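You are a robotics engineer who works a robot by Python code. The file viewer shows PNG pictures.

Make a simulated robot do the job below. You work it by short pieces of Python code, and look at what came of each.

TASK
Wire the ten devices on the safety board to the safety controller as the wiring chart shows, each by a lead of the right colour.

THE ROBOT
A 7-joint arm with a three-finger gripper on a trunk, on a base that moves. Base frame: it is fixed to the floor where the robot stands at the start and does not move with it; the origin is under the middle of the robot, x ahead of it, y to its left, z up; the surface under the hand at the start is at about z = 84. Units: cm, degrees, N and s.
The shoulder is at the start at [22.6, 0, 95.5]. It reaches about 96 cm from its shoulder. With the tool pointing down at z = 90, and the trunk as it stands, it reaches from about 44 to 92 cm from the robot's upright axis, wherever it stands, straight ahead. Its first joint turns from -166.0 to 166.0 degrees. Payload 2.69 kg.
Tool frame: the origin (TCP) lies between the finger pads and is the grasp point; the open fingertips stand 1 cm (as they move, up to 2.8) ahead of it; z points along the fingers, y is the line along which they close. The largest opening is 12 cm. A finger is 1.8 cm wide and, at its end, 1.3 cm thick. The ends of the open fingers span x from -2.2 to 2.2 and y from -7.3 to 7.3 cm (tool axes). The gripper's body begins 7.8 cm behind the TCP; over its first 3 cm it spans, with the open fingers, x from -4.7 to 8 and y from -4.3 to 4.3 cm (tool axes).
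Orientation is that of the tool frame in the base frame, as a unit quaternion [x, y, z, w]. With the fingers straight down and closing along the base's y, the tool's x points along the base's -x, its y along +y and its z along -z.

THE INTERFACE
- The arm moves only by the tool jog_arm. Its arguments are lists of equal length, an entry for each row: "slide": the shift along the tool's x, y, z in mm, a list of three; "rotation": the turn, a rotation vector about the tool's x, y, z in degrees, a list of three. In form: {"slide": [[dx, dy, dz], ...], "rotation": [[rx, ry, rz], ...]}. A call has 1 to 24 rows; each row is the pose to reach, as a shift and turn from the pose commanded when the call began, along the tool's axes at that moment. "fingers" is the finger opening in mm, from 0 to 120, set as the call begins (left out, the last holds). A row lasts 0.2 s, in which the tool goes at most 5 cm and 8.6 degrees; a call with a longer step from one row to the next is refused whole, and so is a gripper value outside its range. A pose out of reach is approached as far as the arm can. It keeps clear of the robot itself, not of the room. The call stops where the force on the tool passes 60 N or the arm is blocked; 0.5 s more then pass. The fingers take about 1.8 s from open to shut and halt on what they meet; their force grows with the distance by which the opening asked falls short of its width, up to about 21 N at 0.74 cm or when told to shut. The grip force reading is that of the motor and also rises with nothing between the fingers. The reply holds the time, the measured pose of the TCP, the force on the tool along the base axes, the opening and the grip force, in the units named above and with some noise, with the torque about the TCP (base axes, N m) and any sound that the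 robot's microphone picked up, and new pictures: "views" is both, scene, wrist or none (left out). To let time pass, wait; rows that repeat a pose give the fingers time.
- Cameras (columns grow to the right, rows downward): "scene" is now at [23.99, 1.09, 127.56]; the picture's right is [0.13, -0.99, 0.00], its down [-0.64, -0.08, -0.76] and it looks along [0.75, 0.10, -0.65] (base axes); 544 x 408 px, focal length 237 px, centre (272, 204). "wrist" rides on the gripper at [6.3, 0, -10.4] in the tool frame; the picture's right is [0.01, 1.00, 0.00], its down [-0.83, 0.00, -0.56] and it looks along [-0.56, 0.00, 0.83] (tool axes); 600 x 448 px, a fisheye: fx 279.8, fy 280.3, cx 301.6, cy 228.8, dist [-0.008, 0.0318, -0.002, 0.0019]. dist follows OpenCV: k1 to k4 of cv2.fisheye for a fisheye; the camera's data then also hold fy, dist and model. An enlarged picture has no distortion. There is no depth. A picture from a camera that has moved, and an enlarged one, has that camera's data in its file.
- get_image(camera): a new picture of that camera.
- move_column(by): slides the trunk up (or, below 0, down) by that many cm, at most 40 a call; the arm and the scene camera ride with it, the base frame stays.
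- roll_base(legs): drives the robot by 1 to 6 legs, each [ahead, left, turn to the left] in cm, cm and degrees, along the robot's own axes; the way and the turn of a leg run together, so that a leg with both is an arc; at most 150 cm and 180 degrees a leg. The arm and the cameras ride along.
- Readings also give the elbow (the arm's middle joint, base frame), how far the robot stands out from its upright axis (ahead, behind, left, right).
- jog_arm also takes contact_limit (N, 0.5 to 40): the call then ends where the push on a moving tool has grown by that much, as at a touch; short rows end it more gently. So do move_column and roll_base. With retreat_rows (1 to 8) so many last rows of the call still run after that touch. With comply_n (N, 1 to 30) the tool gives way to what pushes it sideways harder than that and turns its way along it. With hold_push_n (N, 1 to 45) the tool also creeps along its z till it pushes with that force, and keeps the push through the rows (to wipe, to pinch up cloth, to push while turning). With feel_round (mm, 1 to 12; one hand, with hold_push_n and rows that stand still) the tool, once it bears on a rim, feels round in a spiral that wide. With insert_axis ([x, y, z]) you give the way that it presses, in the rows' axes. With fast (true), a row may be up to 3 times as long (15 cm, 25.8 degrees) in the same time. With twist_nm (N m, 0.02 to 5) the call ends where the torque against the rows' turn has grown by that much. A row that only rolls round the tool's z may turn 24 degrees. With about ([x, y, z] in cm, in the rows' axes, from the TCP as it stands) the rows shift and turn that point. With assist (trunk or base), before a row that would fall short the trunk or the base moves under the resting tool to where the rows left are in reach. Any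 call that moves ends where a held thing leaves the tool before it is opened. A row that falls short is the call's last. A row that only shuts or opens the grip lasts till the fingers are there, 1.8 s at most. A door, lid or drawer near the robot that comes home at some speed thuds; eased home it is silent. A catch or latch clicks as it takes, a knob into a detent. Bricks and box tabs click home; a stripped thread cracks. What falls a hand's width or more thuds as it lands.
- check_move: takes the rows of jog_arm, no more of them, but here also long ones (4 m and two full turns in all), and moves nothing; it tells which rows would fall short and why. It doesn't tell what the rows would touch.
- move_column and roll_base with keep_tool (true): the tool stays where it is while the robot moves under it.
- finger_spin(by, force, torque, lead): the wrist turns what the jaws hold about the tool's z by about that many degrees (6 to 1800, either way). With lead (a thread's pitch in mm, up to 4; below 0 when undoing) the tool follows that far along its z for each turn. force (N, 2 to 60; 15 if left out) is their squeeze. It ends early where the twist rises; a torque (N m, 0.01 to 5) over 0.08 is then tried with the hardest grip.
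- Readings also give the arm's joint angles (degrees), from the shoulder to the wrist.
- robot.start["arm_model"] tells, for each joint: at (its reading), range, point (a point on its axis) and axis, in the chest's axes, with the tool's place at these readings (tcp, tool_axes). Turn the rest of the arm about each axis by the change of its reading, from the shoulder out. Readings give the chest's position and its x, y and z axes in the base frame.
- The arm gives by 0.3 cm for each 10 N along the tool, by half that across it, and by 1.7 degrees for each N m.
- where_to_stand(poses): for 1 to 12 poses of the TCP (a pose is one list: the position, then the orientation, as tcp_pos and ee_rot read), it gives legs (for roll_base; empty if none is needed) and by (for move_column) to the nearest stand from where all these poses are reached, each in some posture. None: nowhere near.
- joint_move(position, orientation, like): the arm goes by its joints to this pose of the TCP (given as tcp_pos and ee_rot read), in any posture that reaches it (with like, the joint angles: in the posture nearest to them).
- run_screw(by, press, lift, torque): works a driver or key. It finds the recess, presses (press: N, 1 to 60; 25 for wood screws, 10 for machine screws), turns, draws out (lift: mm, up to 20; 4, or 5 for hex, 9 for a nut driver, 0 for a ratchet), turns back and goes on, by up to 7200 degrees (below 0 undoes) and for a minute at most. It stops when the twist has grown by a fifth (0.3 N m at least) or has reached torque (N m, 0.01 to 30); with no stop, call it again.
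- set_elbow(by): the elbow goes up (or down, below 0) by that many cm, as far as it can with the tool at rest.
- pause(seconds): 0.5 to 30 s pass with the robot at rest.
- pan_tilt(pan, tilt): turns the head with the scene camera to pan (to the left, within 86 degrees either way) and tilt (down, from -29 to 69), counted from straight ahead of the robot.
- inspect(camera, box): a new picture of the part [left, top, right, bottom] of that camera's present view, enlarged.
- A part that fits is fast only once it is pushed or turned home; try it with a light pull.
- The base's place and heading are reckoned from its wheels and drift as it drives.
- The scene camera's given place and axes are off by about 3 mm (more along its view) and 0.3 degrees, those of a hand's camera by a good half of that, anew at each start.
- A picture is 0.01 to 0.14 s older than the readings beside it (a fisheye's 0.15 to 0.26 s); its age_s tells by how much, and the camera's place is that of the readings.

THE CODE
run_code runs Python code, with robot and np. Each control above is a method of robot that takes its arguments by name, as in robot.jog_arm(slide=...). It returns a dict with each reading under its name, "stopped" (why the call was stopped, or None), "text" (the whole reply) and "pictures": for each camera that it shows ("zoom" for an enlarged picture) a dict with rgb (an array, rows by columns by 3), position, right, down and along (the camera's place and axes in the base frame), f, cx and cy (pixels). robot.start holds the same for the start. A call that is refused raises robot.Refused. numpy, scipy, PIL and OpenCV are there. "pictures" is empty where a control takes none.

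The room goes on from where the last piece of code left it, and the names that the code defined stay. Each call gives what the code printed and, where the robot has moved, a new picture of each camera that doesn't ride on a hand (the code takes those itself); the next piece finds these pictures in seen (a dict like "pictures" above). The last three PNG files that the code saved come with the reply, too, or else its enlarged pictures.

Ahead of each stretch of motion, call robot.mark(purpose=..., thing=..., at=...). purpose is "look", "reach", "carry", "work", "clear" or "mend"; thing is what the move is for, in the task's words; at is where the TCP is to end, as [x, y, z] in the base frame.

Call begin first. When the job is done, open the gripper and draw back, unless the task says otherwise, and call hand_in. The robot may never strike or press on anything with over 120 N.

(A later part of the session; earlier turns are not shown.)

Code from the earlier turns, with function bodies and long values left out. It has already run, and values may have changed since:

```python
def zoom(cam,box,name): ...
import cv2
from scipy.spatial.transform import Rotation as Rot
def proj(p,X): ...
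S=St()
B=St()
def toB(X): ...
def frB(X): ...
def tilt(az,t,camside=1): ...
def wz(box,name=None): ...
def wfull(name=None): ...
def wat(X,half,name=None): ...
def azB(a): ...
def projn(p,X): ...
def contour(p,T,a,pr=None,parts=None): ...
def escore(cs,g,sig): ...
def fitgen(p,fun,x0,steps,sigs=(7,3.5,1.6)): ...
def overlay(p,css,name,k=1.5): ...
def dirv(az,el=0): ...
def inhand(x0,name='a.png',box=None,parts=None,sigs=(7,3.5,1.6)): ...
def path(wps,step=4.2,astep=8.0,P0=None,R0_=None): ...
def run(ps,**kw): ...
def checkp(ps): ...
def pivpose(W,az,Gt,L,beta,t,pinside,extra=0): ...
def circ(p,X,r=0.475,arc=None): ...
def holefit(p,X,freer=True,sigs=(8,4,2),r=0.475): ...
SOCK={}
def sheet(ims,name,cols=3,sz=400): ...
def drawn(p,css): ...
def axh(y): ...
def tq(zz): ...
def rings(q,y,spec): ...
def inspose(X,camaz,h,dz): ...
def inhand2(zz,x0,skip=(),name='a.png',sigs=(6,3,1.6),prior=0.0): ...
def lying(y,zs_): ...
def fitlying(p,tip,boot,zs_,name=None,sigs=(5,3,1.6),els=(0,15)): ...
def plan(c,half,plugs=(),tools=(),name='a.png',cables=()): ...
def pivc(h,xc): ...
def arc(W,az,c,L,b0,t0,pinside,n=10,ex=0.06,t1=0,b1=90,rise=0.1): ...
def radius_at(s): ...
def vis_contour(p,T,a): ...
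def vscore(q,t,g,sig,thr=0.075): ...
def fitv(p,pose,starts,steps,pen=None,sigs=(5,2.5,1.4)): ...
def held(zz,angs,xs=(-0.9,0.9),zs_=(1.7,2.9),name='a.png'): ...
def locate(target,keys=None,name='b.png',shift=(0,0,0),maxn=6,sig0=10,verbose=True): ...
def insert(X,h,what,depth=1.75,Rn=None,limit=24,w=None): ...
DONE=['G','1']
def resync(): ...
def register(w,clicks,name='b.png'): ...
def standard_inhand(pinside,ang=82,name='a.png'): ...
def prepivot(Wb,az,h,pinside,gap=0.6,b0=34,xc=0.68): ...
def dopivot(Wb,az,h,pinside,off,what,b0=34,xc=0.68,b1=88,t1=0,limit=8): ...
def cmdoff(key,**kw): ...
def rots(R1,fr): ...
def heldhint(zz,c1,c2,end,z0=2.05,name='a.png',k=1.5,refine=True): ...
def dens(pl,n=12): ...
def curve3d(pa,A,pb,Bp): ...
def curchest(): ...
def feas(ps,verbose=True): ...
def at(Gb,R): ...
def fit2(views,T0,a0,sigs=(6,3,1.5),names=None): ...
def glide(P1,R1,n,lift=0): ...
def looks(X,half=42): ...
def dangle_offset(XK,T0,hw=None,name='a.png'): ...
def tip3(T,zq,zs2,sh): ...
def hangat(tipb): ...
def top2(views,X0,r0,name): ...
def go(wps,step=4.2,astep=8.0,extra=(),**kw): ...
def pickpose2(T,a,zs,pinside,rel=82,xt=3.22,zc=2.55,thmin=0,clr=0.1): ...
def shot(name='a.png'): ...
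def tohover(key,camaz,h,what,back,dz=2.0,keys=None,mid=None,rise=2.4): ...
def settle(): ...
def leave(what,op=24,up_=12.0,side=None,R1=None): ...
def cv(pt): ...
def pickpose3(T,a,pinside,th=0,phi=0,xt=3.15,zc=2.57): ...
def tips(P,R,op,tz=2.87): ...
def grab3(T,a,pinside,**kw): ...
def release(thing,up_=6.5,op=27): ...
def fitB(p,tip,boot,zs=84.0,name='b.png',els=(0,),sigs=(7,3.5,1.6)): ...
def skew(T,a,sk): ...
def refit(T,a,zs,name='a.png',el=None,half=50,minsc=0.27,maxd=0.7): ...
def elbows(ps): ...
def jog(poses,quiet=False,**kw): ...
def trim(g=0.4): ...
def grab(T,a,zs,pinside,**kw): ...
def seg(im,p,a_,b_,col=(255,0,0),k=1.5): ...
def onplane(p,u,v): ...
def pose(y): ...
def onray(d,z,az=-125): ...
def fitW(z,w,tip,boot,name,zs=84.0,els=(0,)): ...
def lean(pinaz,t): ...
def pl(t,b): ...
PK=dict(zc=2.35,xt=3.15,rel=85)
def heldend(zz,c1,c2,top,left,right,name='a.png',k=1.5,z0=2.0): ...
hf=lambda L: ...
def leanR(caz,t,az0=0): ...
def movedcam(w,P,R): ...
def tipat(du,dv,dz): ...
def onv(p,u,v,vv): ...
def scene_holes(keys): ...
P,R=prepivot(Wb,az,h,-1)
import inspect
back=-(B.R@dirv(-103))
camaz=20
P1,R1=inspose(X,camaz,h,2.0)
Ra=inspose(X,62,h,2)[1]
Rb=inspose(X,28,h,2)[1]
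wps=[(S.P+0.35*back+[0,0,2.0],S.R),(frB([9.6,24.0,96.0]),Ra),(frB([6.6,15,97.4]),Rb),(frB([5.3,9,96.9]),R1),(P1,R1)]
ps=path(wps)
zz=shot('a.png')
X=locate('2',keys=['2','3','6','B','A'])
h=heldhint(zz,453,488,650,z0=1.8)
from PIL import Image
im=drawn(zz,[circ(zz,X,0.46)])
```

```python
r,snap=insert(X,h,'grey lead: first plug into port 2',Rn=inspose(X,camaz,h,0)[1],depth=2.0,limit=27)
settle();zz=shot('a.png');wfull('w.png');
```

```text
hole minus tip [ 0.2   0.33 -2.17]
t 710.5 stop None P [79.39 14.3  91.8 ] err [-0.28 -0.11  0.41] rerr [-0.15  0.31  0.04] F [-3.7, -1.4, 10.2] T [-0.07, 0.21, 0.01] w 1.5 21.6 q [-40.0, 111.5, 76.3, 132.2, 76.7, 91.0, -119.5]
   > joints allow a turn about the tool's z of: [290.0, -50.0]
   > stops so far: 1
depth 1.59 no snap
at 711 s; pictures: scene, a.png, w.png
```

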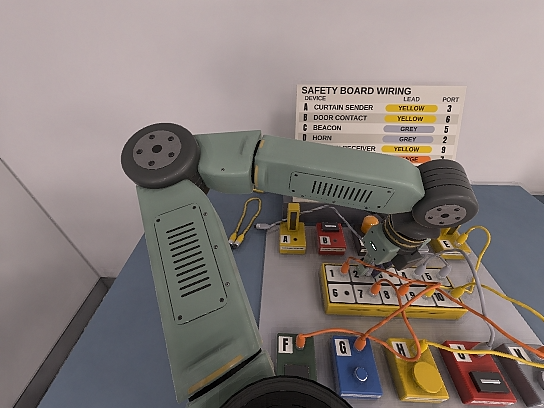

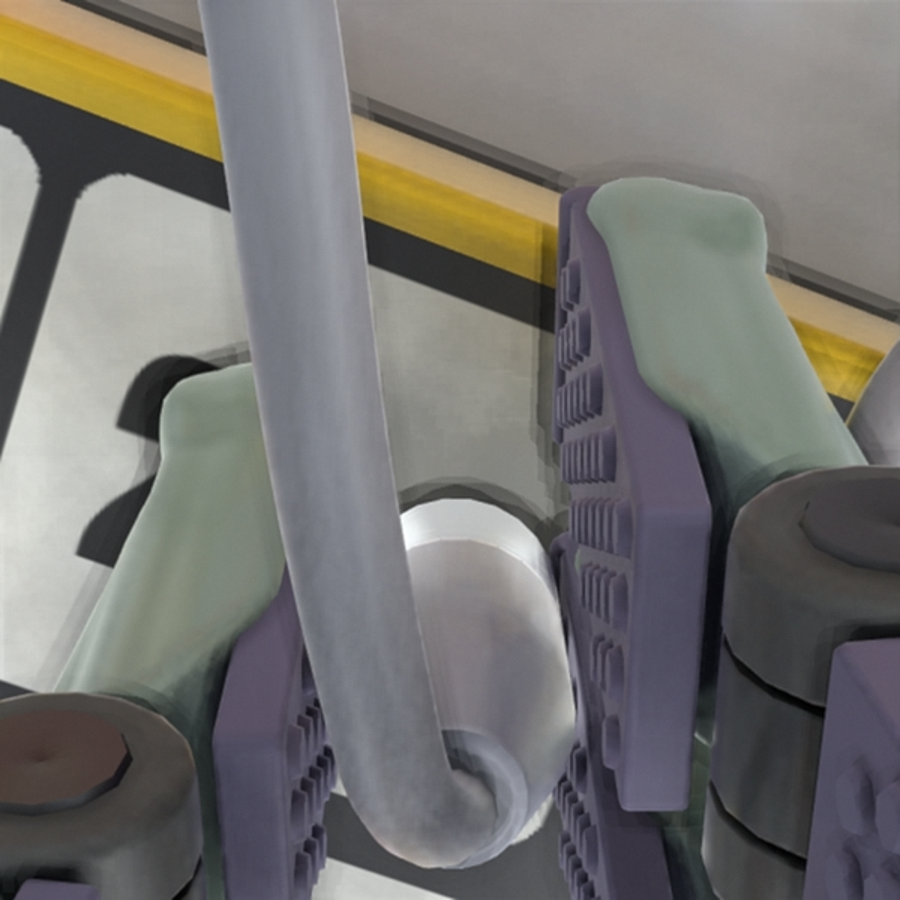

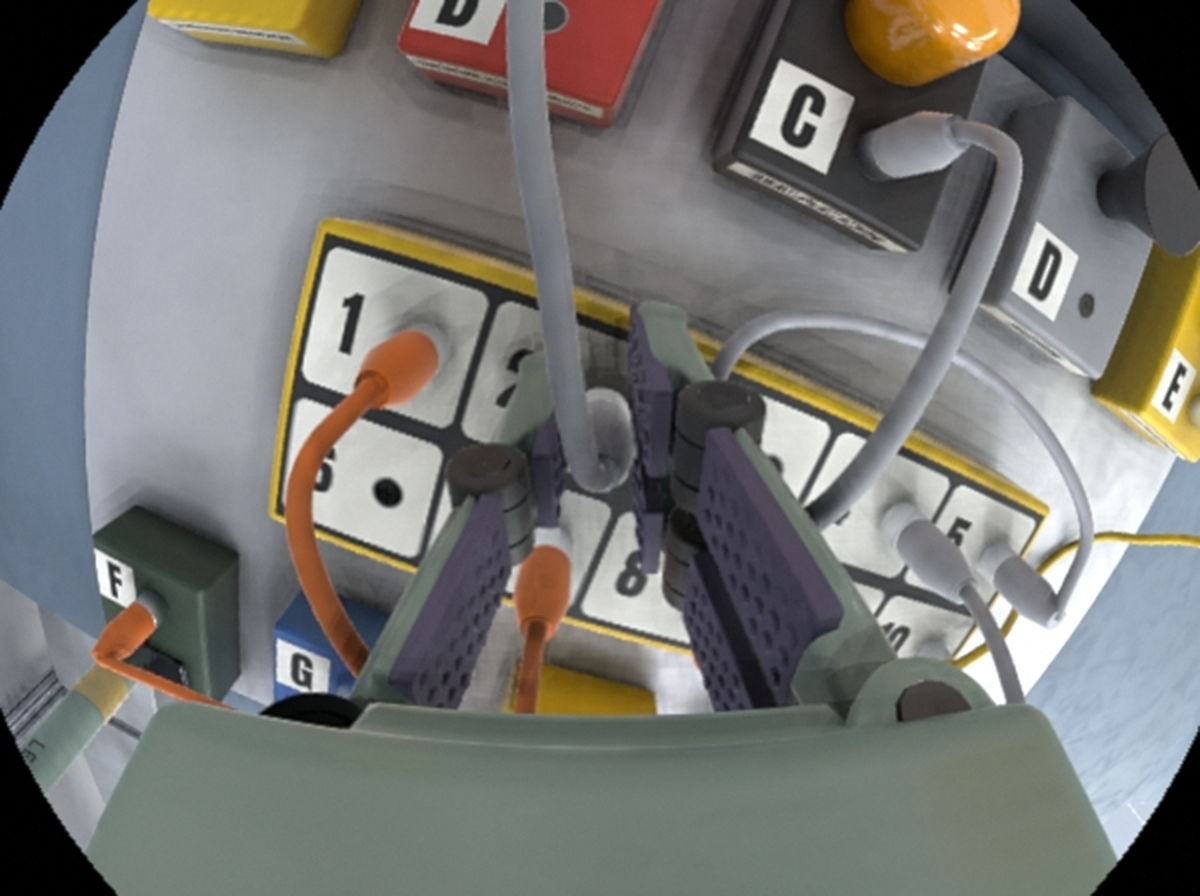

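```python
print(r['text'])
h2=heldhint(zz,499,540,729,z0=1.2)
w=wfull();tipw=w['P']+w['R']@h2[:3];print(B.R.T@(tipw-X), 'axis',B.R.T@(w['R']@axh(h2)))
print('fingertips',[toB(w['P']+w['R']@np.array([x,y,2.87])) for x,y in ((2.2,1),(0.9,-1),(-2.2,1))])
```

```text
time: 710.5
tcp_pos: [79.39, 14.3, 91.8]
ee_rot: [0.99, 0.084, 0.113, -0.004]
wrist_force: [-3.7, -1.4, 10.2]
ft_torque: [-0.07, 0.21, 0.01]
grip_width: 1.5
finger_force: 21.6
joint angles: [-40.0, 111.5, 76.3, 132.2, 76.7, 91.0, -119.5]
elbow: [83.14, 48.68, 116.3]
joints allow a turn about the tool's z of: [290.0, -50.0]
trunk travel left (down, up): [-59.9, 1.4]
robot x, y, heading: [29.64, 44.25, -15.5]
stands out: [61.6, 30.6, 30.6, 30.6]
chest position: [41.87, 40.86, 102.12]
chest axes: [[0.9633, -0.2684, 0.001], [0.2684, 0.9633, -0.0003], [-0.0009, 0.0005, 1.0]]
head pan, tilt: [7.4, 40.6]
stops so far: 1
hint fit [ -0.66   0.02   1.22 -12.17   0.  ] [ 0.57 -0.75  0.18  0.14]
held: tip [-1.22  0.04  4.18] angle [-9.47 -0.15] G3 [-0.72  0.04  1.22]
[-0.03 -0.12 -1.22] axis [ 0.06  0.01 -1.  ]
fingertips [array([ 5.64,  5.6 , 89.56]), array([ 3.77,  7.05, 89.24]), array([ 1.61,  4.13, 88.57])]
at 711 s; pictures: a.png
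```

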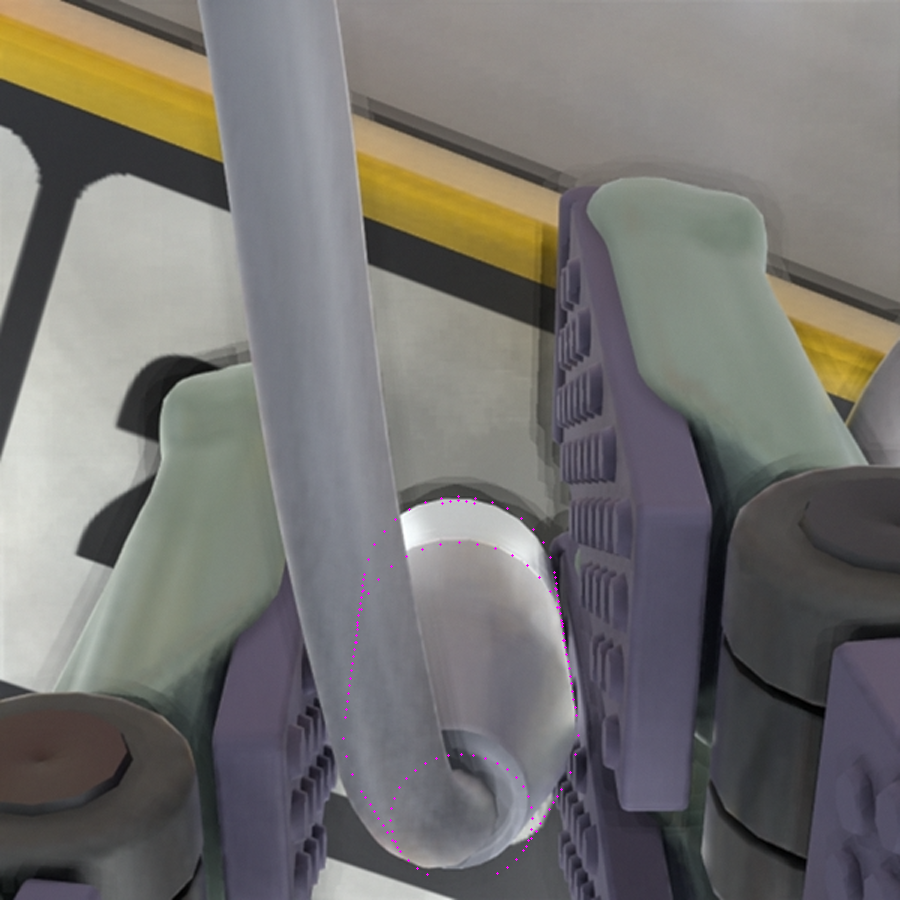

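```python
c=proj(seen['scene'],frB(SOCK['2']))
z1=zoom('scene',[c[0]-32,c[1]-30,c[0]+32,c[1]+18],'b.png')
z2=wz([270,170,340,240],'a.png') if 'name' in inspect.signature(wz).parameters else None
```

```text
at 711 s; pictures: b.png, a.png
```

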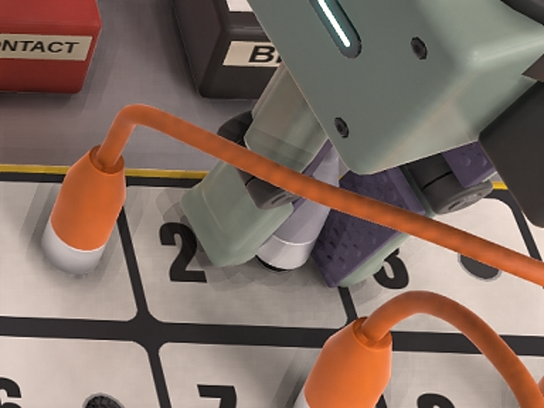

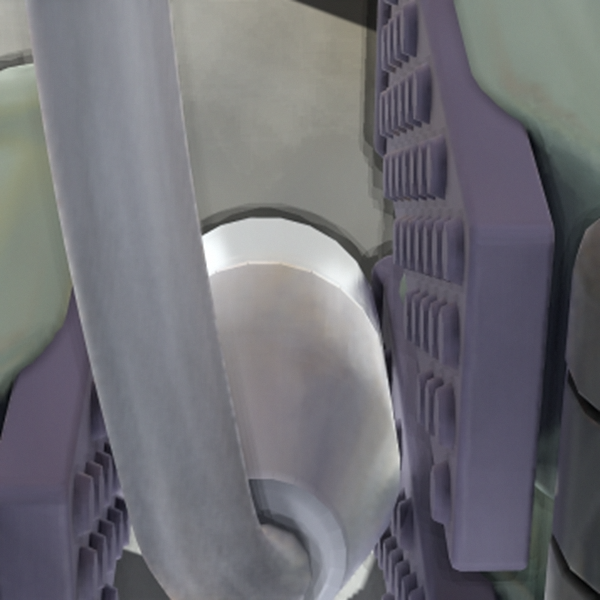

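```python
X2=locate('2',keys=['6','B','D','3'],name='b.png')
print(B.R.T@(X2-X))
w=wfull();q=tq(zz)
av=w['R'].T@np.array([0,0,-1.]);e1=np.cross([0,1,0],av);e1/=np.linalg.norm(e1)
for XX in (X,X2):
  for d in (0.5,0.7,0.9,1.1):
    T=w['R'].T@(XX-[0,0,d]-w['P'])
    print(d,T,projn(q,np.array([T-s*av+r_*e1 for s,r_ in[(1.1,.745),(2.21,.75),(5.09,.42)]]))[:,1]*1.5)
ims=drawn(z1,[circ(z1,frB(SOCK['2']),0.46),circ(z1,frB(SOCK['3']),0.46),circ(z1,frB(SOCK['1']),0.745),circ(z1,frB(SOCK['2']),0.745)]);Image.fromarray(ims).resize((1088,816)).save('a.png')
```

```text
6 [0.02 0.19 0.  ] 0.457 0.5 True
   D [-0.06  0.18  0.  ] 0.461 0.43 True
   3 [0.05 0.2  0.  ] 0.367 0.2 False
offset of 2 [-0.01  0.19 -0.02] from ['6', 'D']
[ 0.05 -0.08 -0.02]
0.5 [-0.99 -0.06  3.49] [500.41 539.13 735.1 ]
0.7 [-1.03 -0.06  3.69] [493.9  531.59 722.4 ]
0.9 [-1.08 -0.06  3.88] [487.56 524.25 710.13]
1.1 [-1.12 -0.06  4.08] [481.38 517.1  698.27]
0.5 [-0.98  0.04  3.52] [497.41 535.87 730.84]
0.7 [-1.02  0.04  3.71] [490.94 528.37 718.23]
0.9 [-1.07  0.03  3.91] [484.64 521.08 706.05]
1.1 [-1.11  0.03  4.1 ] [478.5  513.98 694.26]
at 711 s; pictures: b.png, a.png
```

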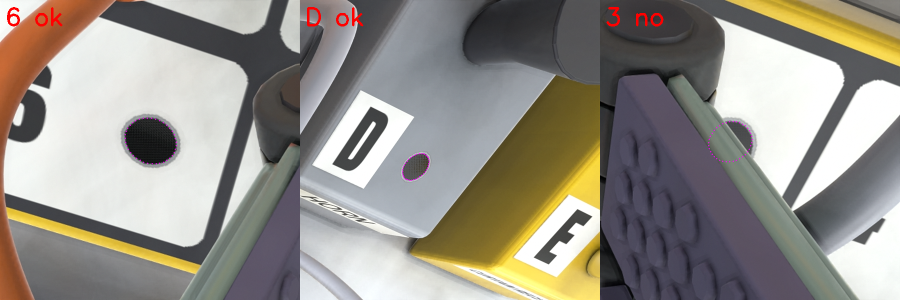

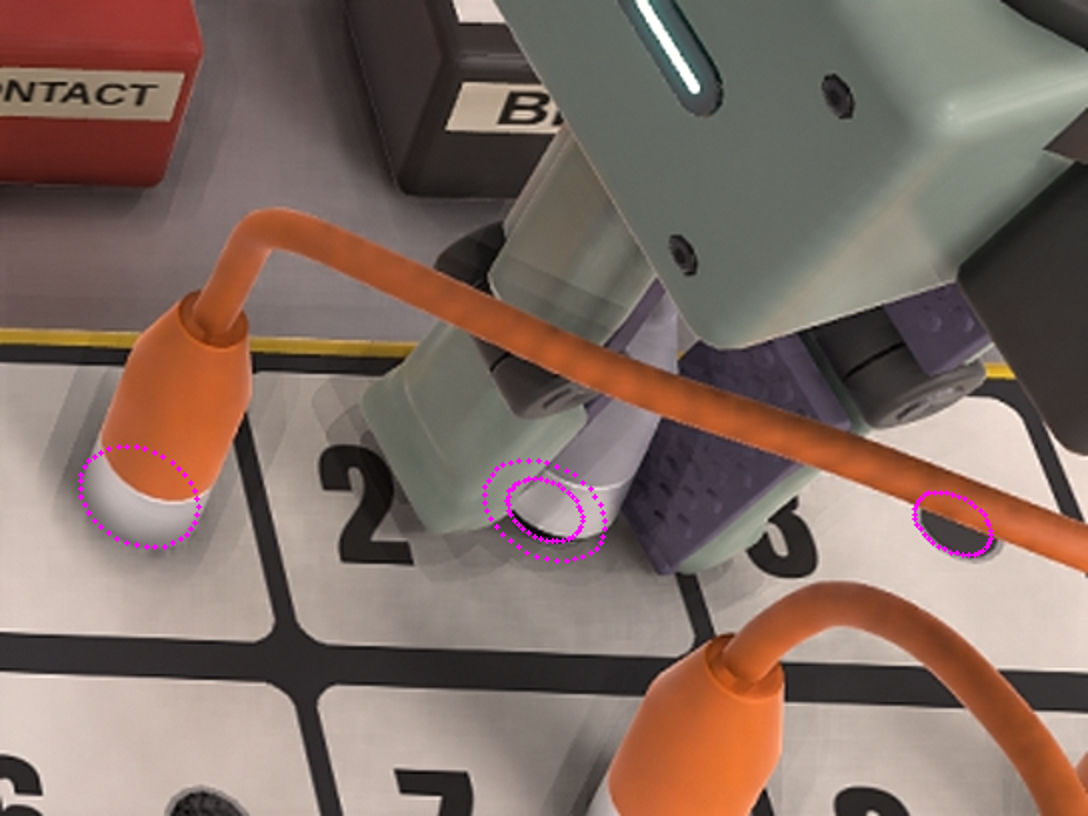

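```python
robot.mark(purpose='mend',thing='grey plug in port 2: grip it higher',at=(S.P+[0,0,1.6]).tolist())
r=jog([(S.P+[0,0,0.42],S.R)],fingers=19)
settle();zz=shot('a.png')
z1=zoom('scene',[c[0]-32,c[1]-30,c[0]+32,c[1]+18],'b.png')
```

```text
t 711.8 stop None P [79.53 14.46 91.8 ] err [-0.14  0.05 -0.01] rerr [-0.17  0.31  0.15] F [-0.8, 0.2, 0.5] T [-0.04, -0.01, 0.02] w 1.86 0.1 q [-40.3, 111.5, 76.1, 132.2, 76.7, 91.1, -119.3]
   > joints allow a turn about the tool's z of: [290.0, -50.0]
   > stops so far: 1
at 712 s; pictures: scene, a.png, b.png
```

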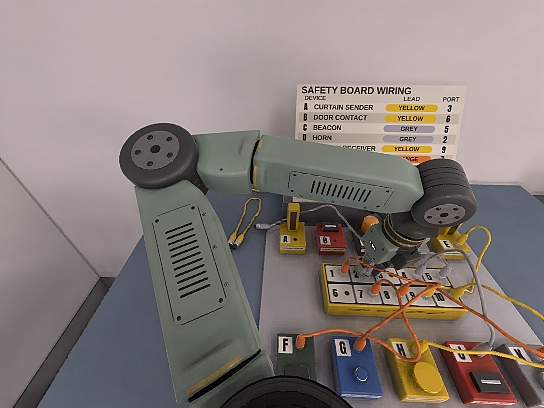

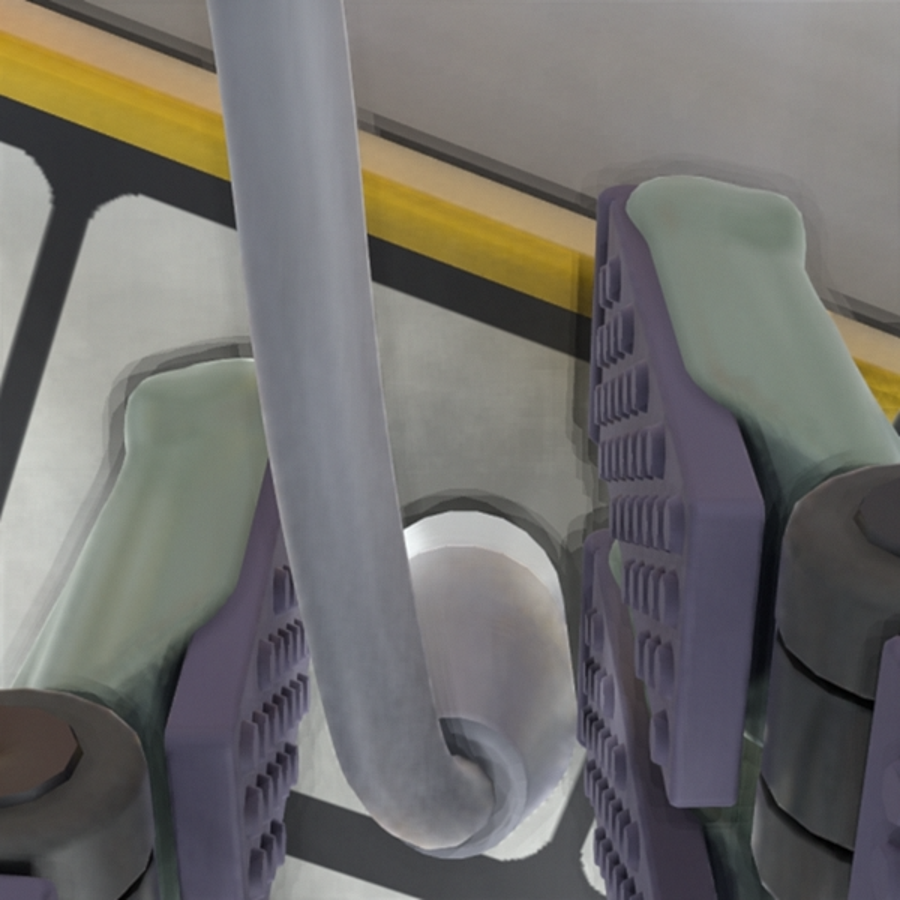

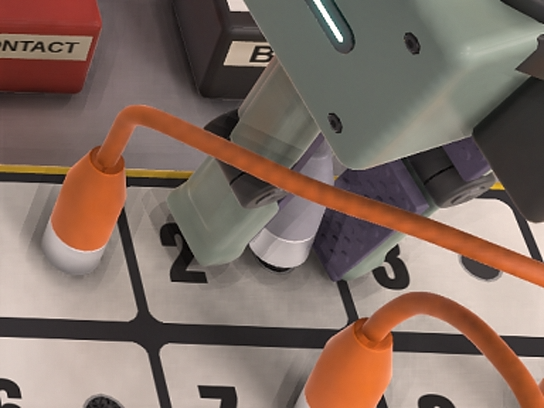

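```python
h2=heldhint(zz,511,546,716,z0=0.62)
w=wfull();tipw=w['P']+w['R']@h2[:3];aw=w['R']@axh(h2);print(B.R.T@(tipw-X2), 'axis',B.R.T@aw)
print(S.last['tcp_pos'],w['P'],S.P)
```

```text
hint fit [ -0.36   0.02   0.65 -15.72   0.  ] [ 0.95 -1.23  0.29  0.23]
held: tip [-1.19  0.11  3.55] angle [-15.67   1.62] G3 [-0.38  0.02  0.67]
[ 0.05  0.05 -0.63] axis [-0.03 -0.05 -1.  ]
[79.53, 14.46, 91.8] [79.75 14.54 91.8 ] [79.67 14.41 91.81]
at 712 s; pictures: a.png
```

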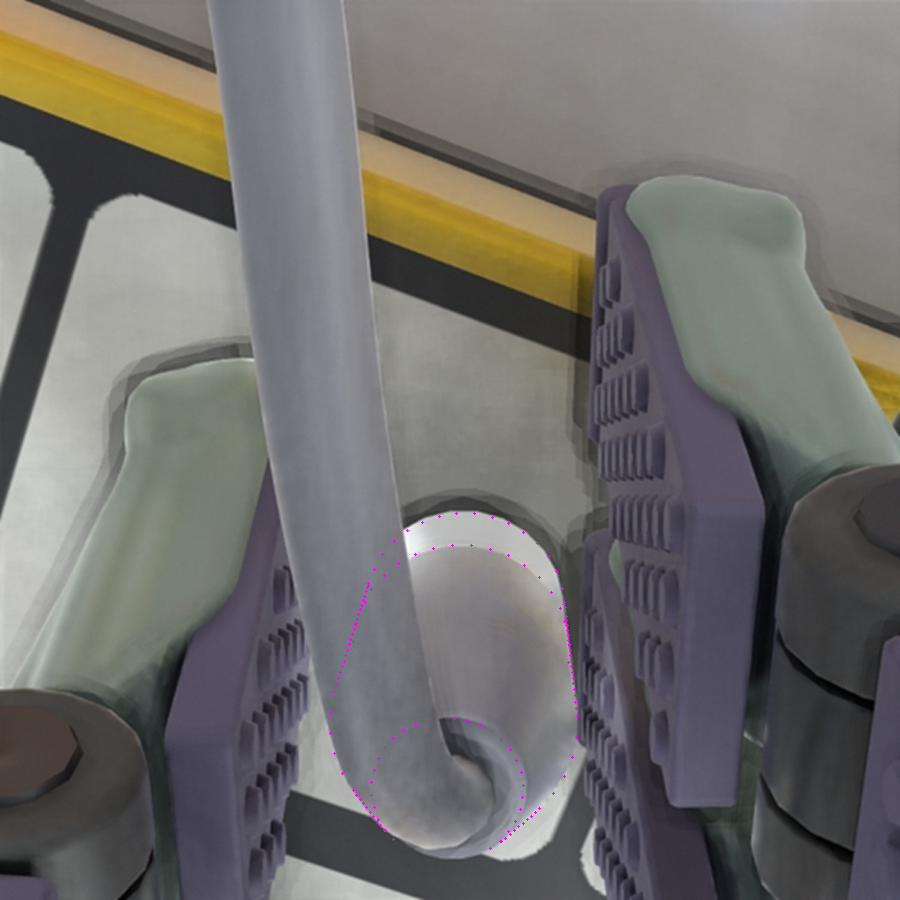

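```python
off=w['P']-S.P
hn=np.array([0,0.02,4.8,0,0.])
G=tipw-2.6*aw   # point on the plug at the grip
Xc=np.array([0.5*(G[0]+X2[0]),0.5*(G[1]+X2[1]),tipw[2]])
Pn,Rn=inspose(Xc-off,camaz,hn,0)
print(toB(Pn),toB(S.P))
# path that keeps the plug between the pads: interpolate the plug's place in the tool frame
from scipy.spatial.transform import Slerp
sl=Slerp([0,1],Rot.from_matrix([S.R,Rn]));Gc=G-off
g0=S.R.T@(Gc-S.P);g1=Rn.T@(Gc-Pn);print(g0,g1)
ps=[]
for t in (0.25,0.5,0.75,1.0):
    R_=sl(t).as_matrix();tz=min(1,t*1.4);g=g0+(g1-g0)*np.array([t,t,tz]);ps.append((Gc-R_@g,R_))
    print([toB(ps[-1][0]+R_@np.array([x,1,2.87]))[2].round(2) for x in (-2.2,2.2)])
robot.mark(purpose='mend',thing='grey plug in port 2: grip it higher',at=Pn.tolist())
r=jog(ps,contact_limit=5)
settle();zz=shot('a.png');wfull('w.png');
```

```text
[ 2.54  5.46 92.88] [ 2.82  5.65 91.81]
[-0.49  0.04  1.05] [ 0.09 -0.04  2.2 ]
[np.float64(88.97), np.float64(89.73)]
[np.float64(89.45), np.float64(89.96)]
[np.float64(89.89), np.float64(90.15)]
[np.float64(90.01), np.float64(90.01)]
t 713.5 stop None P [79.28 14.31 92.8 ] err [-0.08  0.04 -0.08] rerr [ 0.25 -0.21  0.22] F [0.1, -0.1, 0.4] T [0.03, -0.01, -0.01] w 1.86 0.0 q [-41.5, 106.9, 74.6, 125.5, 67.5, 92.4, -112.0]
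   > joints allow a turn about the tool's z of: [290.0, -60.0]
   > stops so far: 1
at 714 s; pictures: scene, a.png, w.png
```

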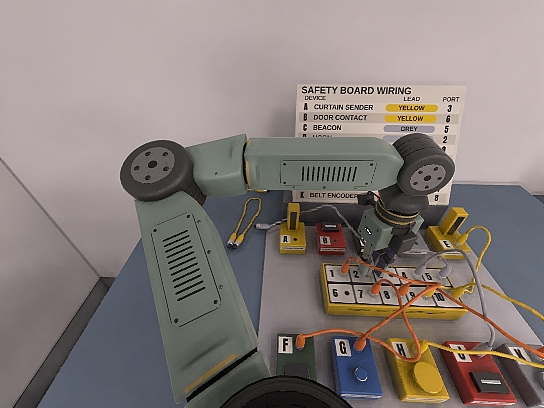

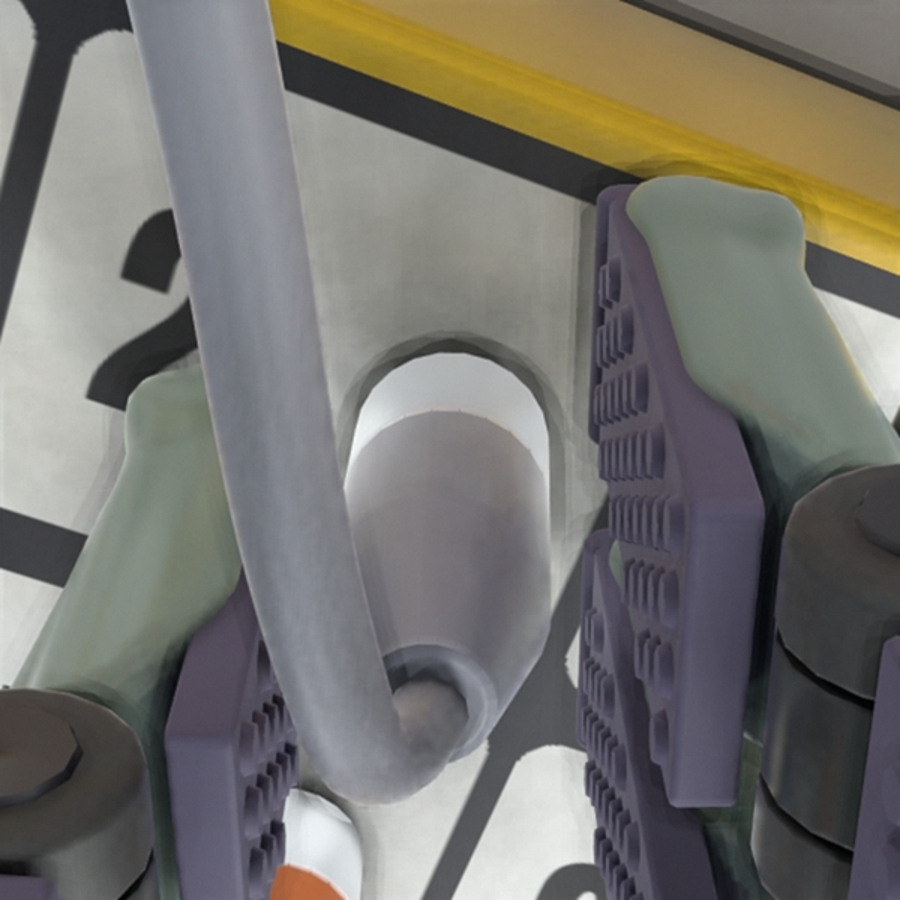

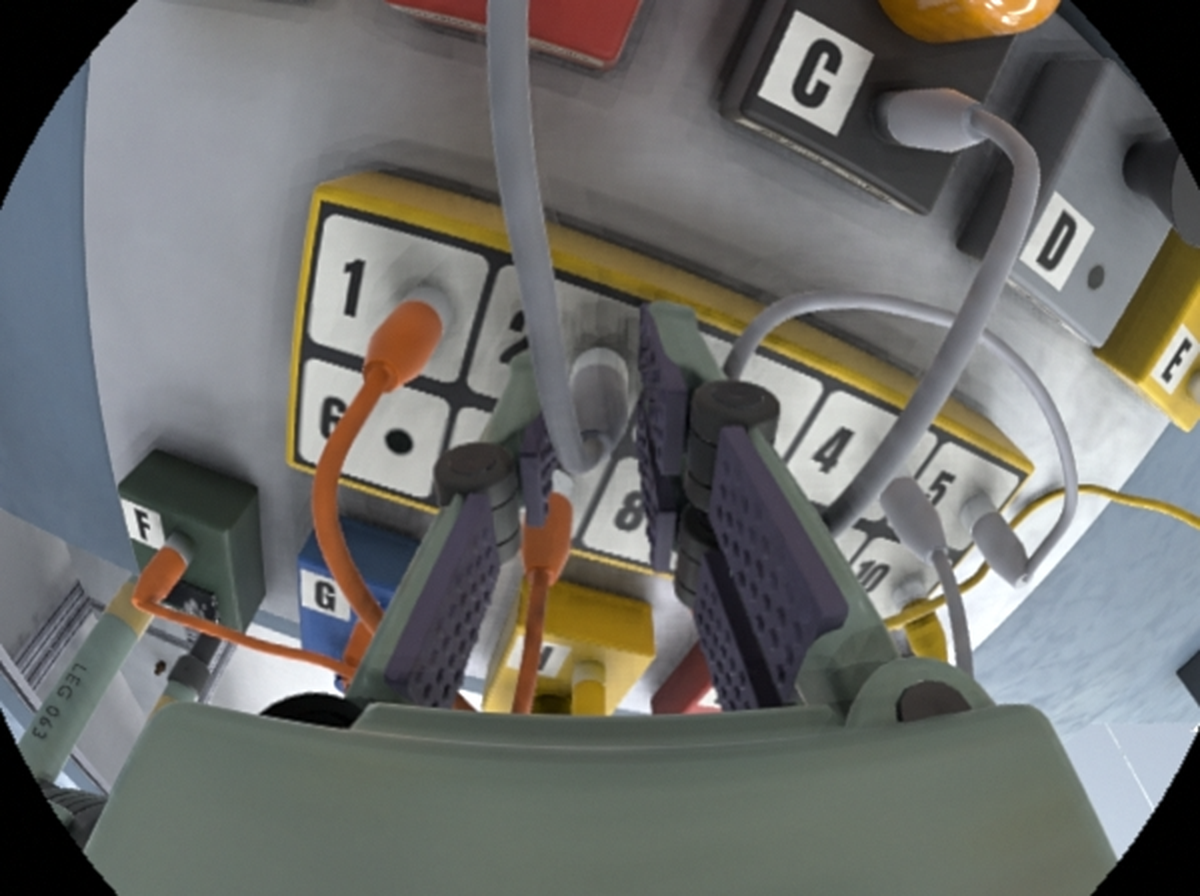

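```python
h2=heldhint(zz,352,411,644,z0=1.85,name=None)
w=wfull();tipw=w['P']+w['R']@h2[:3];aw=w['R']@axh(h2);print(B.R.T@(tipw-X2), 'axis',B.R.T@aw)
d=np.array([h2[0],h2[1]-0.02,0]);print(d)
```

```text
hint fit [-0.07  0.02  1.89 -2.15  0.  ] [ 1.15 -1.54  0.4   0.32]
held: tip [-0.16  0.02  4.78] angle [-2.52  2.01] G3 [-0.03 -0.09  1.78]
[-0.23 -0.04 -0.69] axis [-0.03 -0.04 -1.  ]
[-0.16 -0.    0.  ]
at 714 s; pictures: none, as the robot has not moved
```

```python
robot.mark(purpose='work',thing='grey lead: first plug into port 2',at=(S.P-[0,0,0.6]).tolist())
P0=S.P+S.R@np.array([-0.08,0,0])
r=jog([(P0,S.R)]*2,fingers=0)
r=jog([(P0-[0,0,z_],S.R) for z_ in (0.3,0.6,0.9,1.2,1.45)],contact_limit=28)
snap='snap' in r['text'];print(snap,[l for l in r['text'].split('\n') if 'sound' in l or 'snap' in l])
settle();zz=shot('a.png')
z1=zoom('scene',[c[0]-32,c[1]-30,c[0]+32,c[1]+18],'b.png')
```

```text
t 715.0 stop None P [79.22 14.39 92.66] err [-0.06  0.14 -0.22] rerr [ 0.25 -0.21  0.22] F [0.7, 0.6, 0.5] T [-0.04, 0.04, -0.02] w 1.39 21.3 q [-41.5, 106.9, 74.6, 125.7, 67.5, 92.3, -112.2]
   > joints allow a turn about the tool's z of: [290.0, -60.0]
   > stops so far: 1
t 716.5 stop None P [79.23 14.35 91.89] err [-0.05  0.1   0.46] rerr [ 0.01 -0.11  0.1 ] F [-0.1, -0.4, 15.6] T [0.03, 0.01, -0.01] w 1.36 21.1 q [-41.3, 105.5, 75.5, 126.3, 69.1, 92.2, -112.7]
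   > joints allow a turn about the tool's z of: [290.0, -60.0]
   > heard: snap
   > stops so far: 1
True ['heard: snap']
at 717 s; pictures: scene, a.png, b.png
```

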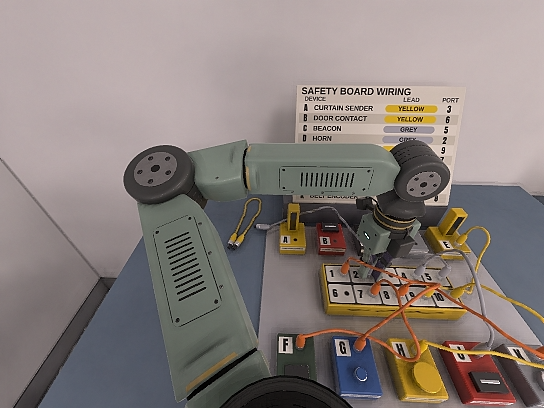

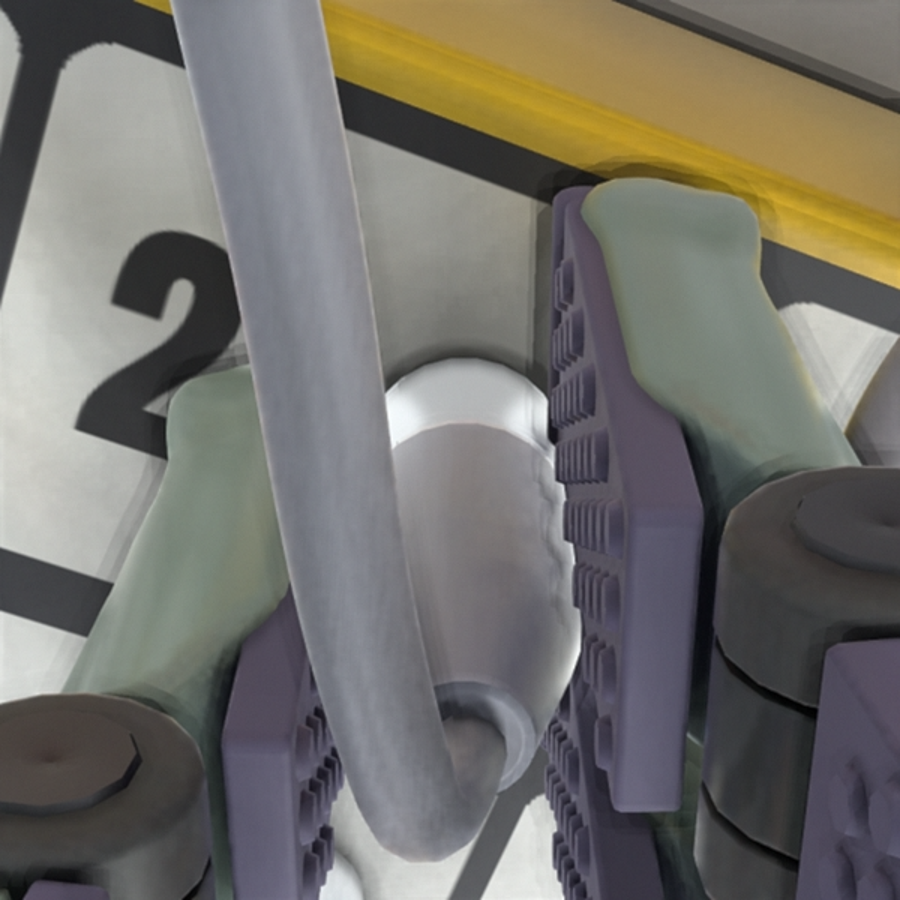

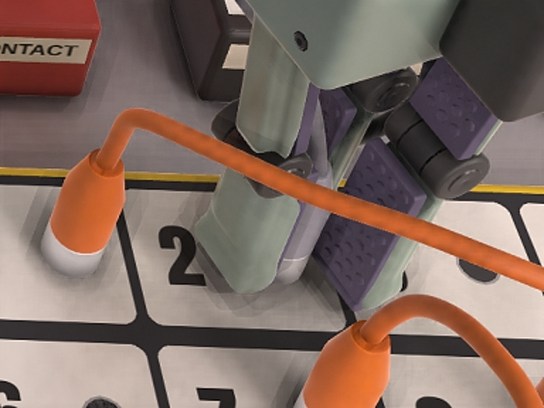

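```python
DONE.append('2')
zs=zoom('scene',[222,185,322,260],'b.png')
zs2=zoom('scene',[245,208,293,244],'a.png')
```

```text
at 717 s; pictures: b.png, a.png
```

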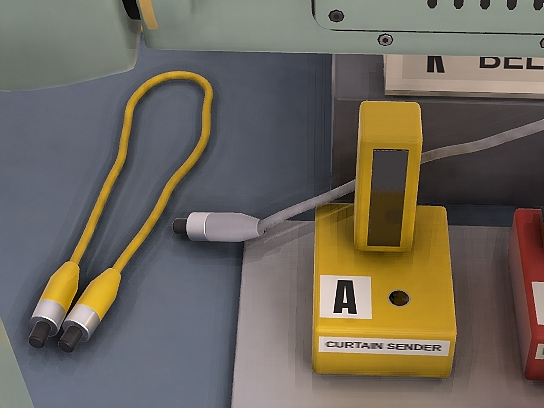

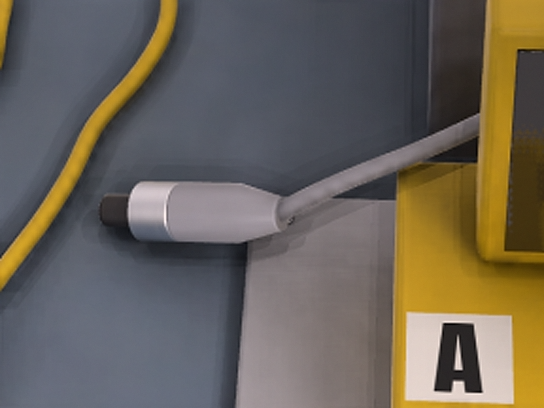

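```python
T,a=fitlying(zs2,(100,210),(281,213),84.0,'a.png',sigs=(7,4,2.5,1.6),els=(0,6))[:2]
# post outline
pts=[frB([u,v,z]) for u in (15.45,17.9) for v in (20,22.5) for z in (88,95.4)]
zp=zoom('scene',[268,196,328,241],'b.png')
im=drawn(zp,[projn(zp,np.array(pts))]);
im=zp['rgb'].copy()
for p_ in projn(zp,np.array(pts)): cv2.circle(im,(int(round(p_[0])),int(round(p_[1]))),2,(255,0,255),-1)
Image.fromarray(im).resize((1088,816)).save('b.png')
PK=dict(zc=2.35,xt=3.15,rel=85)
P,R=pickpose2(T,a,84.0,1,**PK);print(toB(P),azB(R[:,0]))
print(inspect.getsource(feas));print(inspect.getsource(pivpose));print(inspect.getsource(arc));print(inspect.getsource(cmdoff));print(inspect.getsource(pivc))
```

```text
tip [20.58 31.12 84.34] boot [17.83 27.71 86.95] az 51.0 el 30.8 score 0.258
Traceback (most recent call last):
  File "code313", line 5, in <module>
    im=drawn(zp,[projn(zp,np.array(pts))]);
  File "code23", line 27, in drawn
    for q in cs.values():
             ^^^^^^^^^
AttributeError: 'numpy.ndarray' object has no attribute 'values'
at 717 s; pictures: a.png, b.png
```

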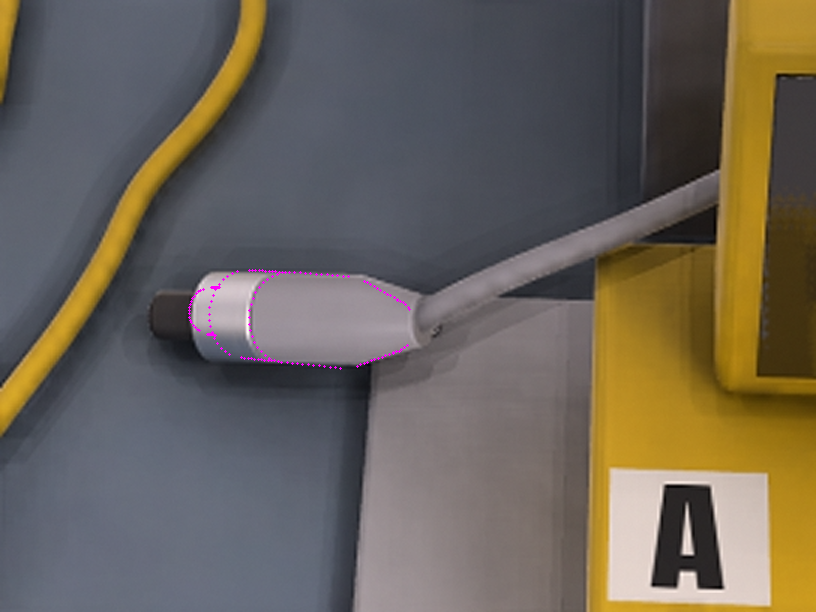

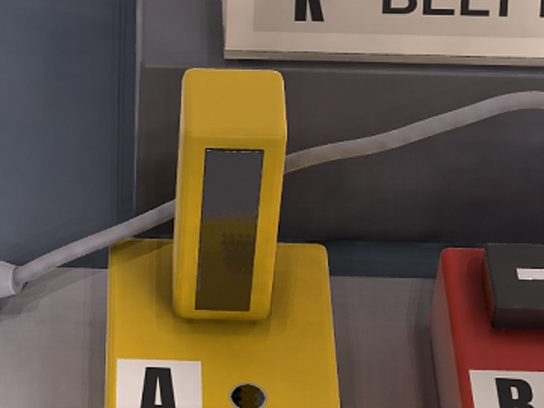

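```python
T,a=fitlying(zs2,(103,210),(281,213),84.0,'a.png',sigs=(3,2,1.5),els=(12,16,20))[:2]
im=zp['rgb'].copy()
for p_ in projn(zp,np.array(pts)): cv2.circle(im,(int(round(p_[0])),int(round(p_[1]))),2,(255,0,255),-1)
Image.fromarray(im).resize((1088,816)).save('b.png')
PK=dict(zc=2.35,xt=3.15,rel=85)
P,R=pickpose2(T,a,84.0,1,**PK);print(toB(P),azB(R[:,0]))
```

```text
tip [20.37 31.91 84.38] boot [18.92 27.3  85.99] az 72.5 el 18.4 score 0.318
pick: tilt 0 finger clearance 0.75 tip in tool [ 3.15 -0.    3.17]
[19.42 28.91 87.55] 72.5406052543476
at 717 s; pictures: a.png, b.png
```

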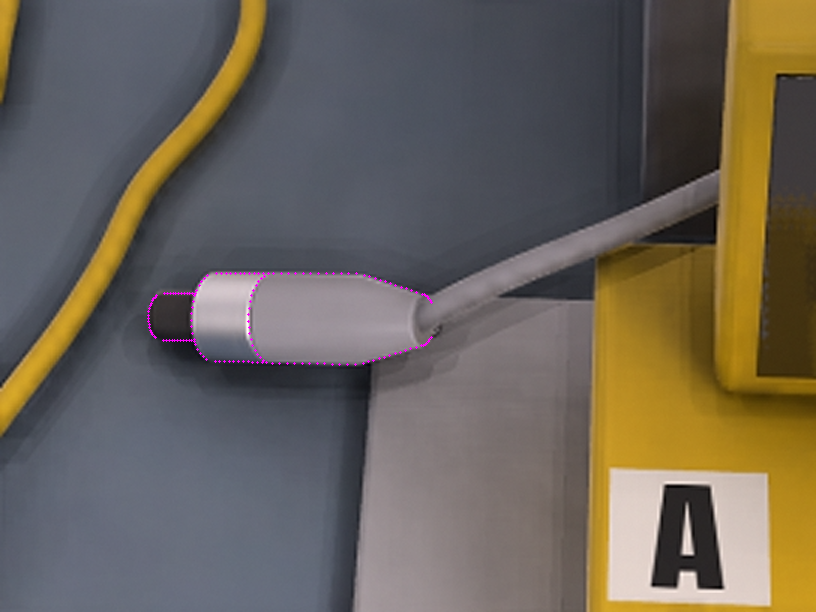

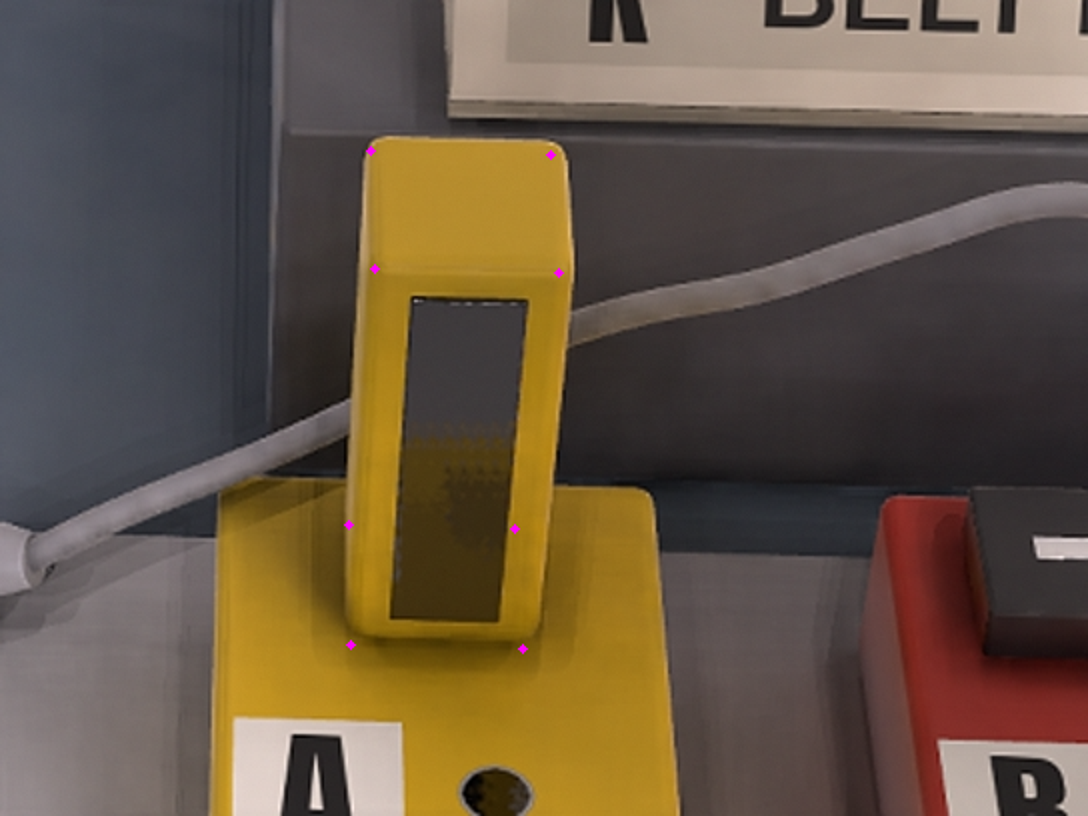

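```python
release('grey plug in port 2',9,22)
r=jog([(S.P+[0,0,z_],S.R) for z_ in (1.5,3.5,6,8.5)],contact_limit=5)
settle();wfull('w.png');zs2=zoom('scene',[245,208,293,244],'a.png')
```

```text
t 721.5 stop None P [ 79.21  14.14 100.33] err [-0.07 -0.11 -0.08] rerr [ 0.01 -0.11  0.1 ] F [1.2, -1.1, 0.2] T [-0.01, -0.01, 0.0] w 2.18 0.0 q [-41.2, 111.4, 66.3, 119.4, 59.6, 98.5, -110.4]
   > joints allow a turn about the tool's z of: [290.0, -70.0]
   > stops so far: 1
at 722 s; pictures: scene, w.png, a.png
```

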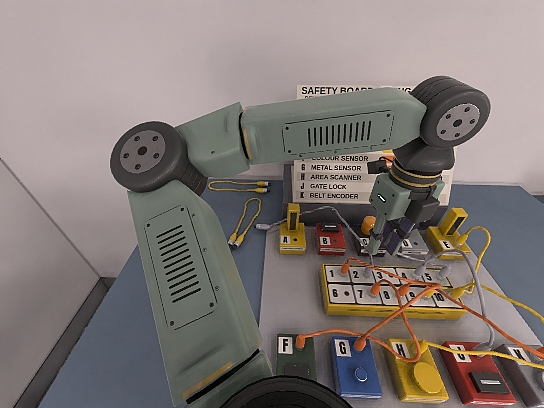

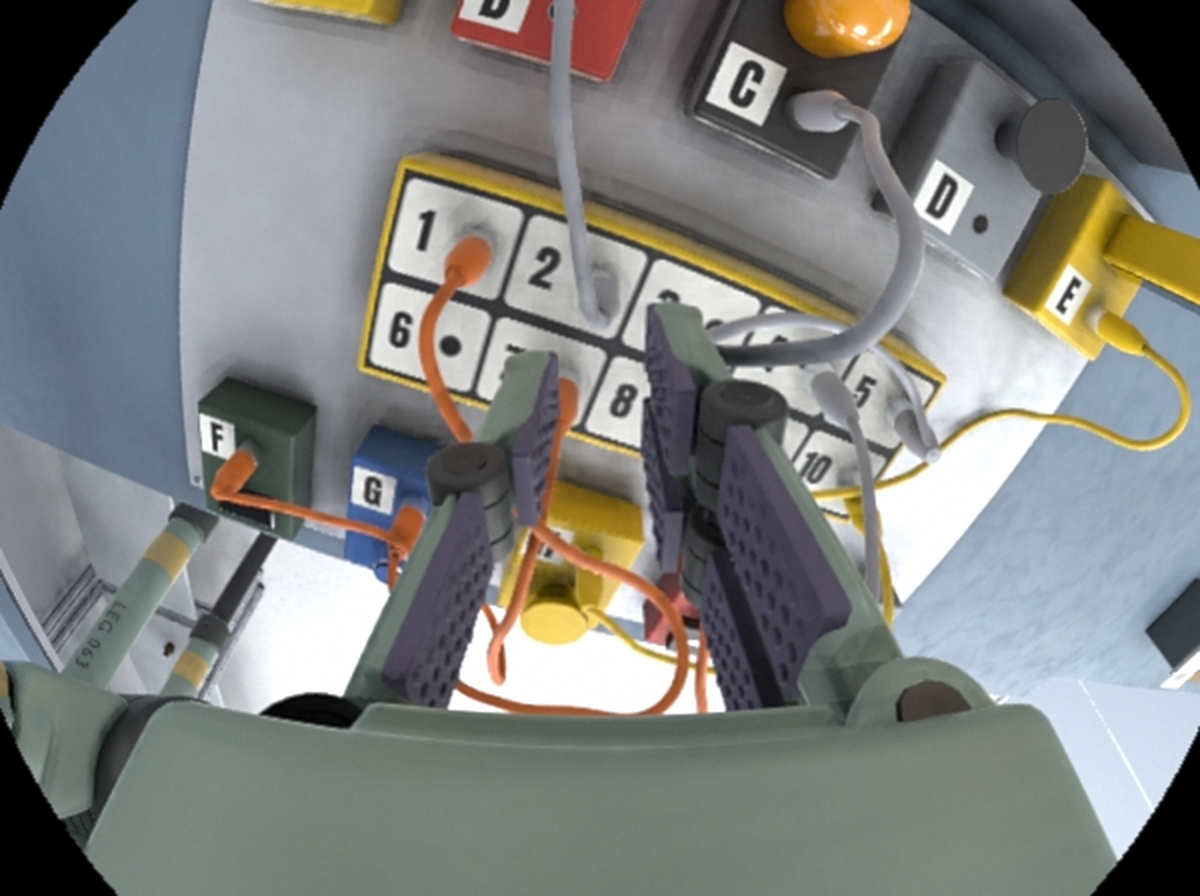

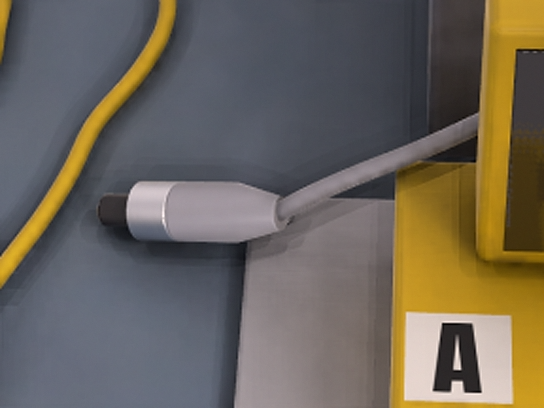

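```python
T,a=fitlying(zs2,(101,210),(279,210),84.0,None,sigs=(3,2,1.5),els=(16,20))[:2]
P,R=pickpose2(T,a,84.0,1,**PK)
wps=[(frB([4,10,102.3]),tilt(28,0,1)),(frB([12,22,102]),tilt(55,0,1)),(frB([18.3,28.8,97.5]),R),(P+[0,0,3],R)]
print(elbows(path(wps)))
robot.mark(purpose='reach',thing='grey lead: second plug',at=P.tolist())
r=go(wps,extra=[(P,R)],fingers=22)
settle();wfull('w.png')
z=wat(T-2.5*a,50);overlay(z,[contour(z,T,a)],'a.png')
zs2=zoom('scene',[235,195,303,246],'b.png')
```

```text
tip [20.39 31.91 84.38] boot [18.91 27.31 86.  ] az 72.2 el 18.5 score 0.32
pick: tilt 0 finger clearance 0.76 tip in tool [ 3.15 -0.    3.18]
[ -7.92  52.22 109.89]
t 724.5 stop None P [99.95 34.32 90.49] err [-0.24  0.01 -0.07] rerr [ 0.2   0.12 -0.02] F [-0.5, 0.0, 0.5] T [0.0, 0.01, 0.01] w 2.18 0.1 q [-64.2, 101.7, 81.6, 103.6, 76.7, 95.4, -118.4]
   > joints allow a turn about the tool's z of: [290.0, -60.0]
   > stops so far: 1
at 725 s; pictures: scene, w.png, a.png, b.png
```

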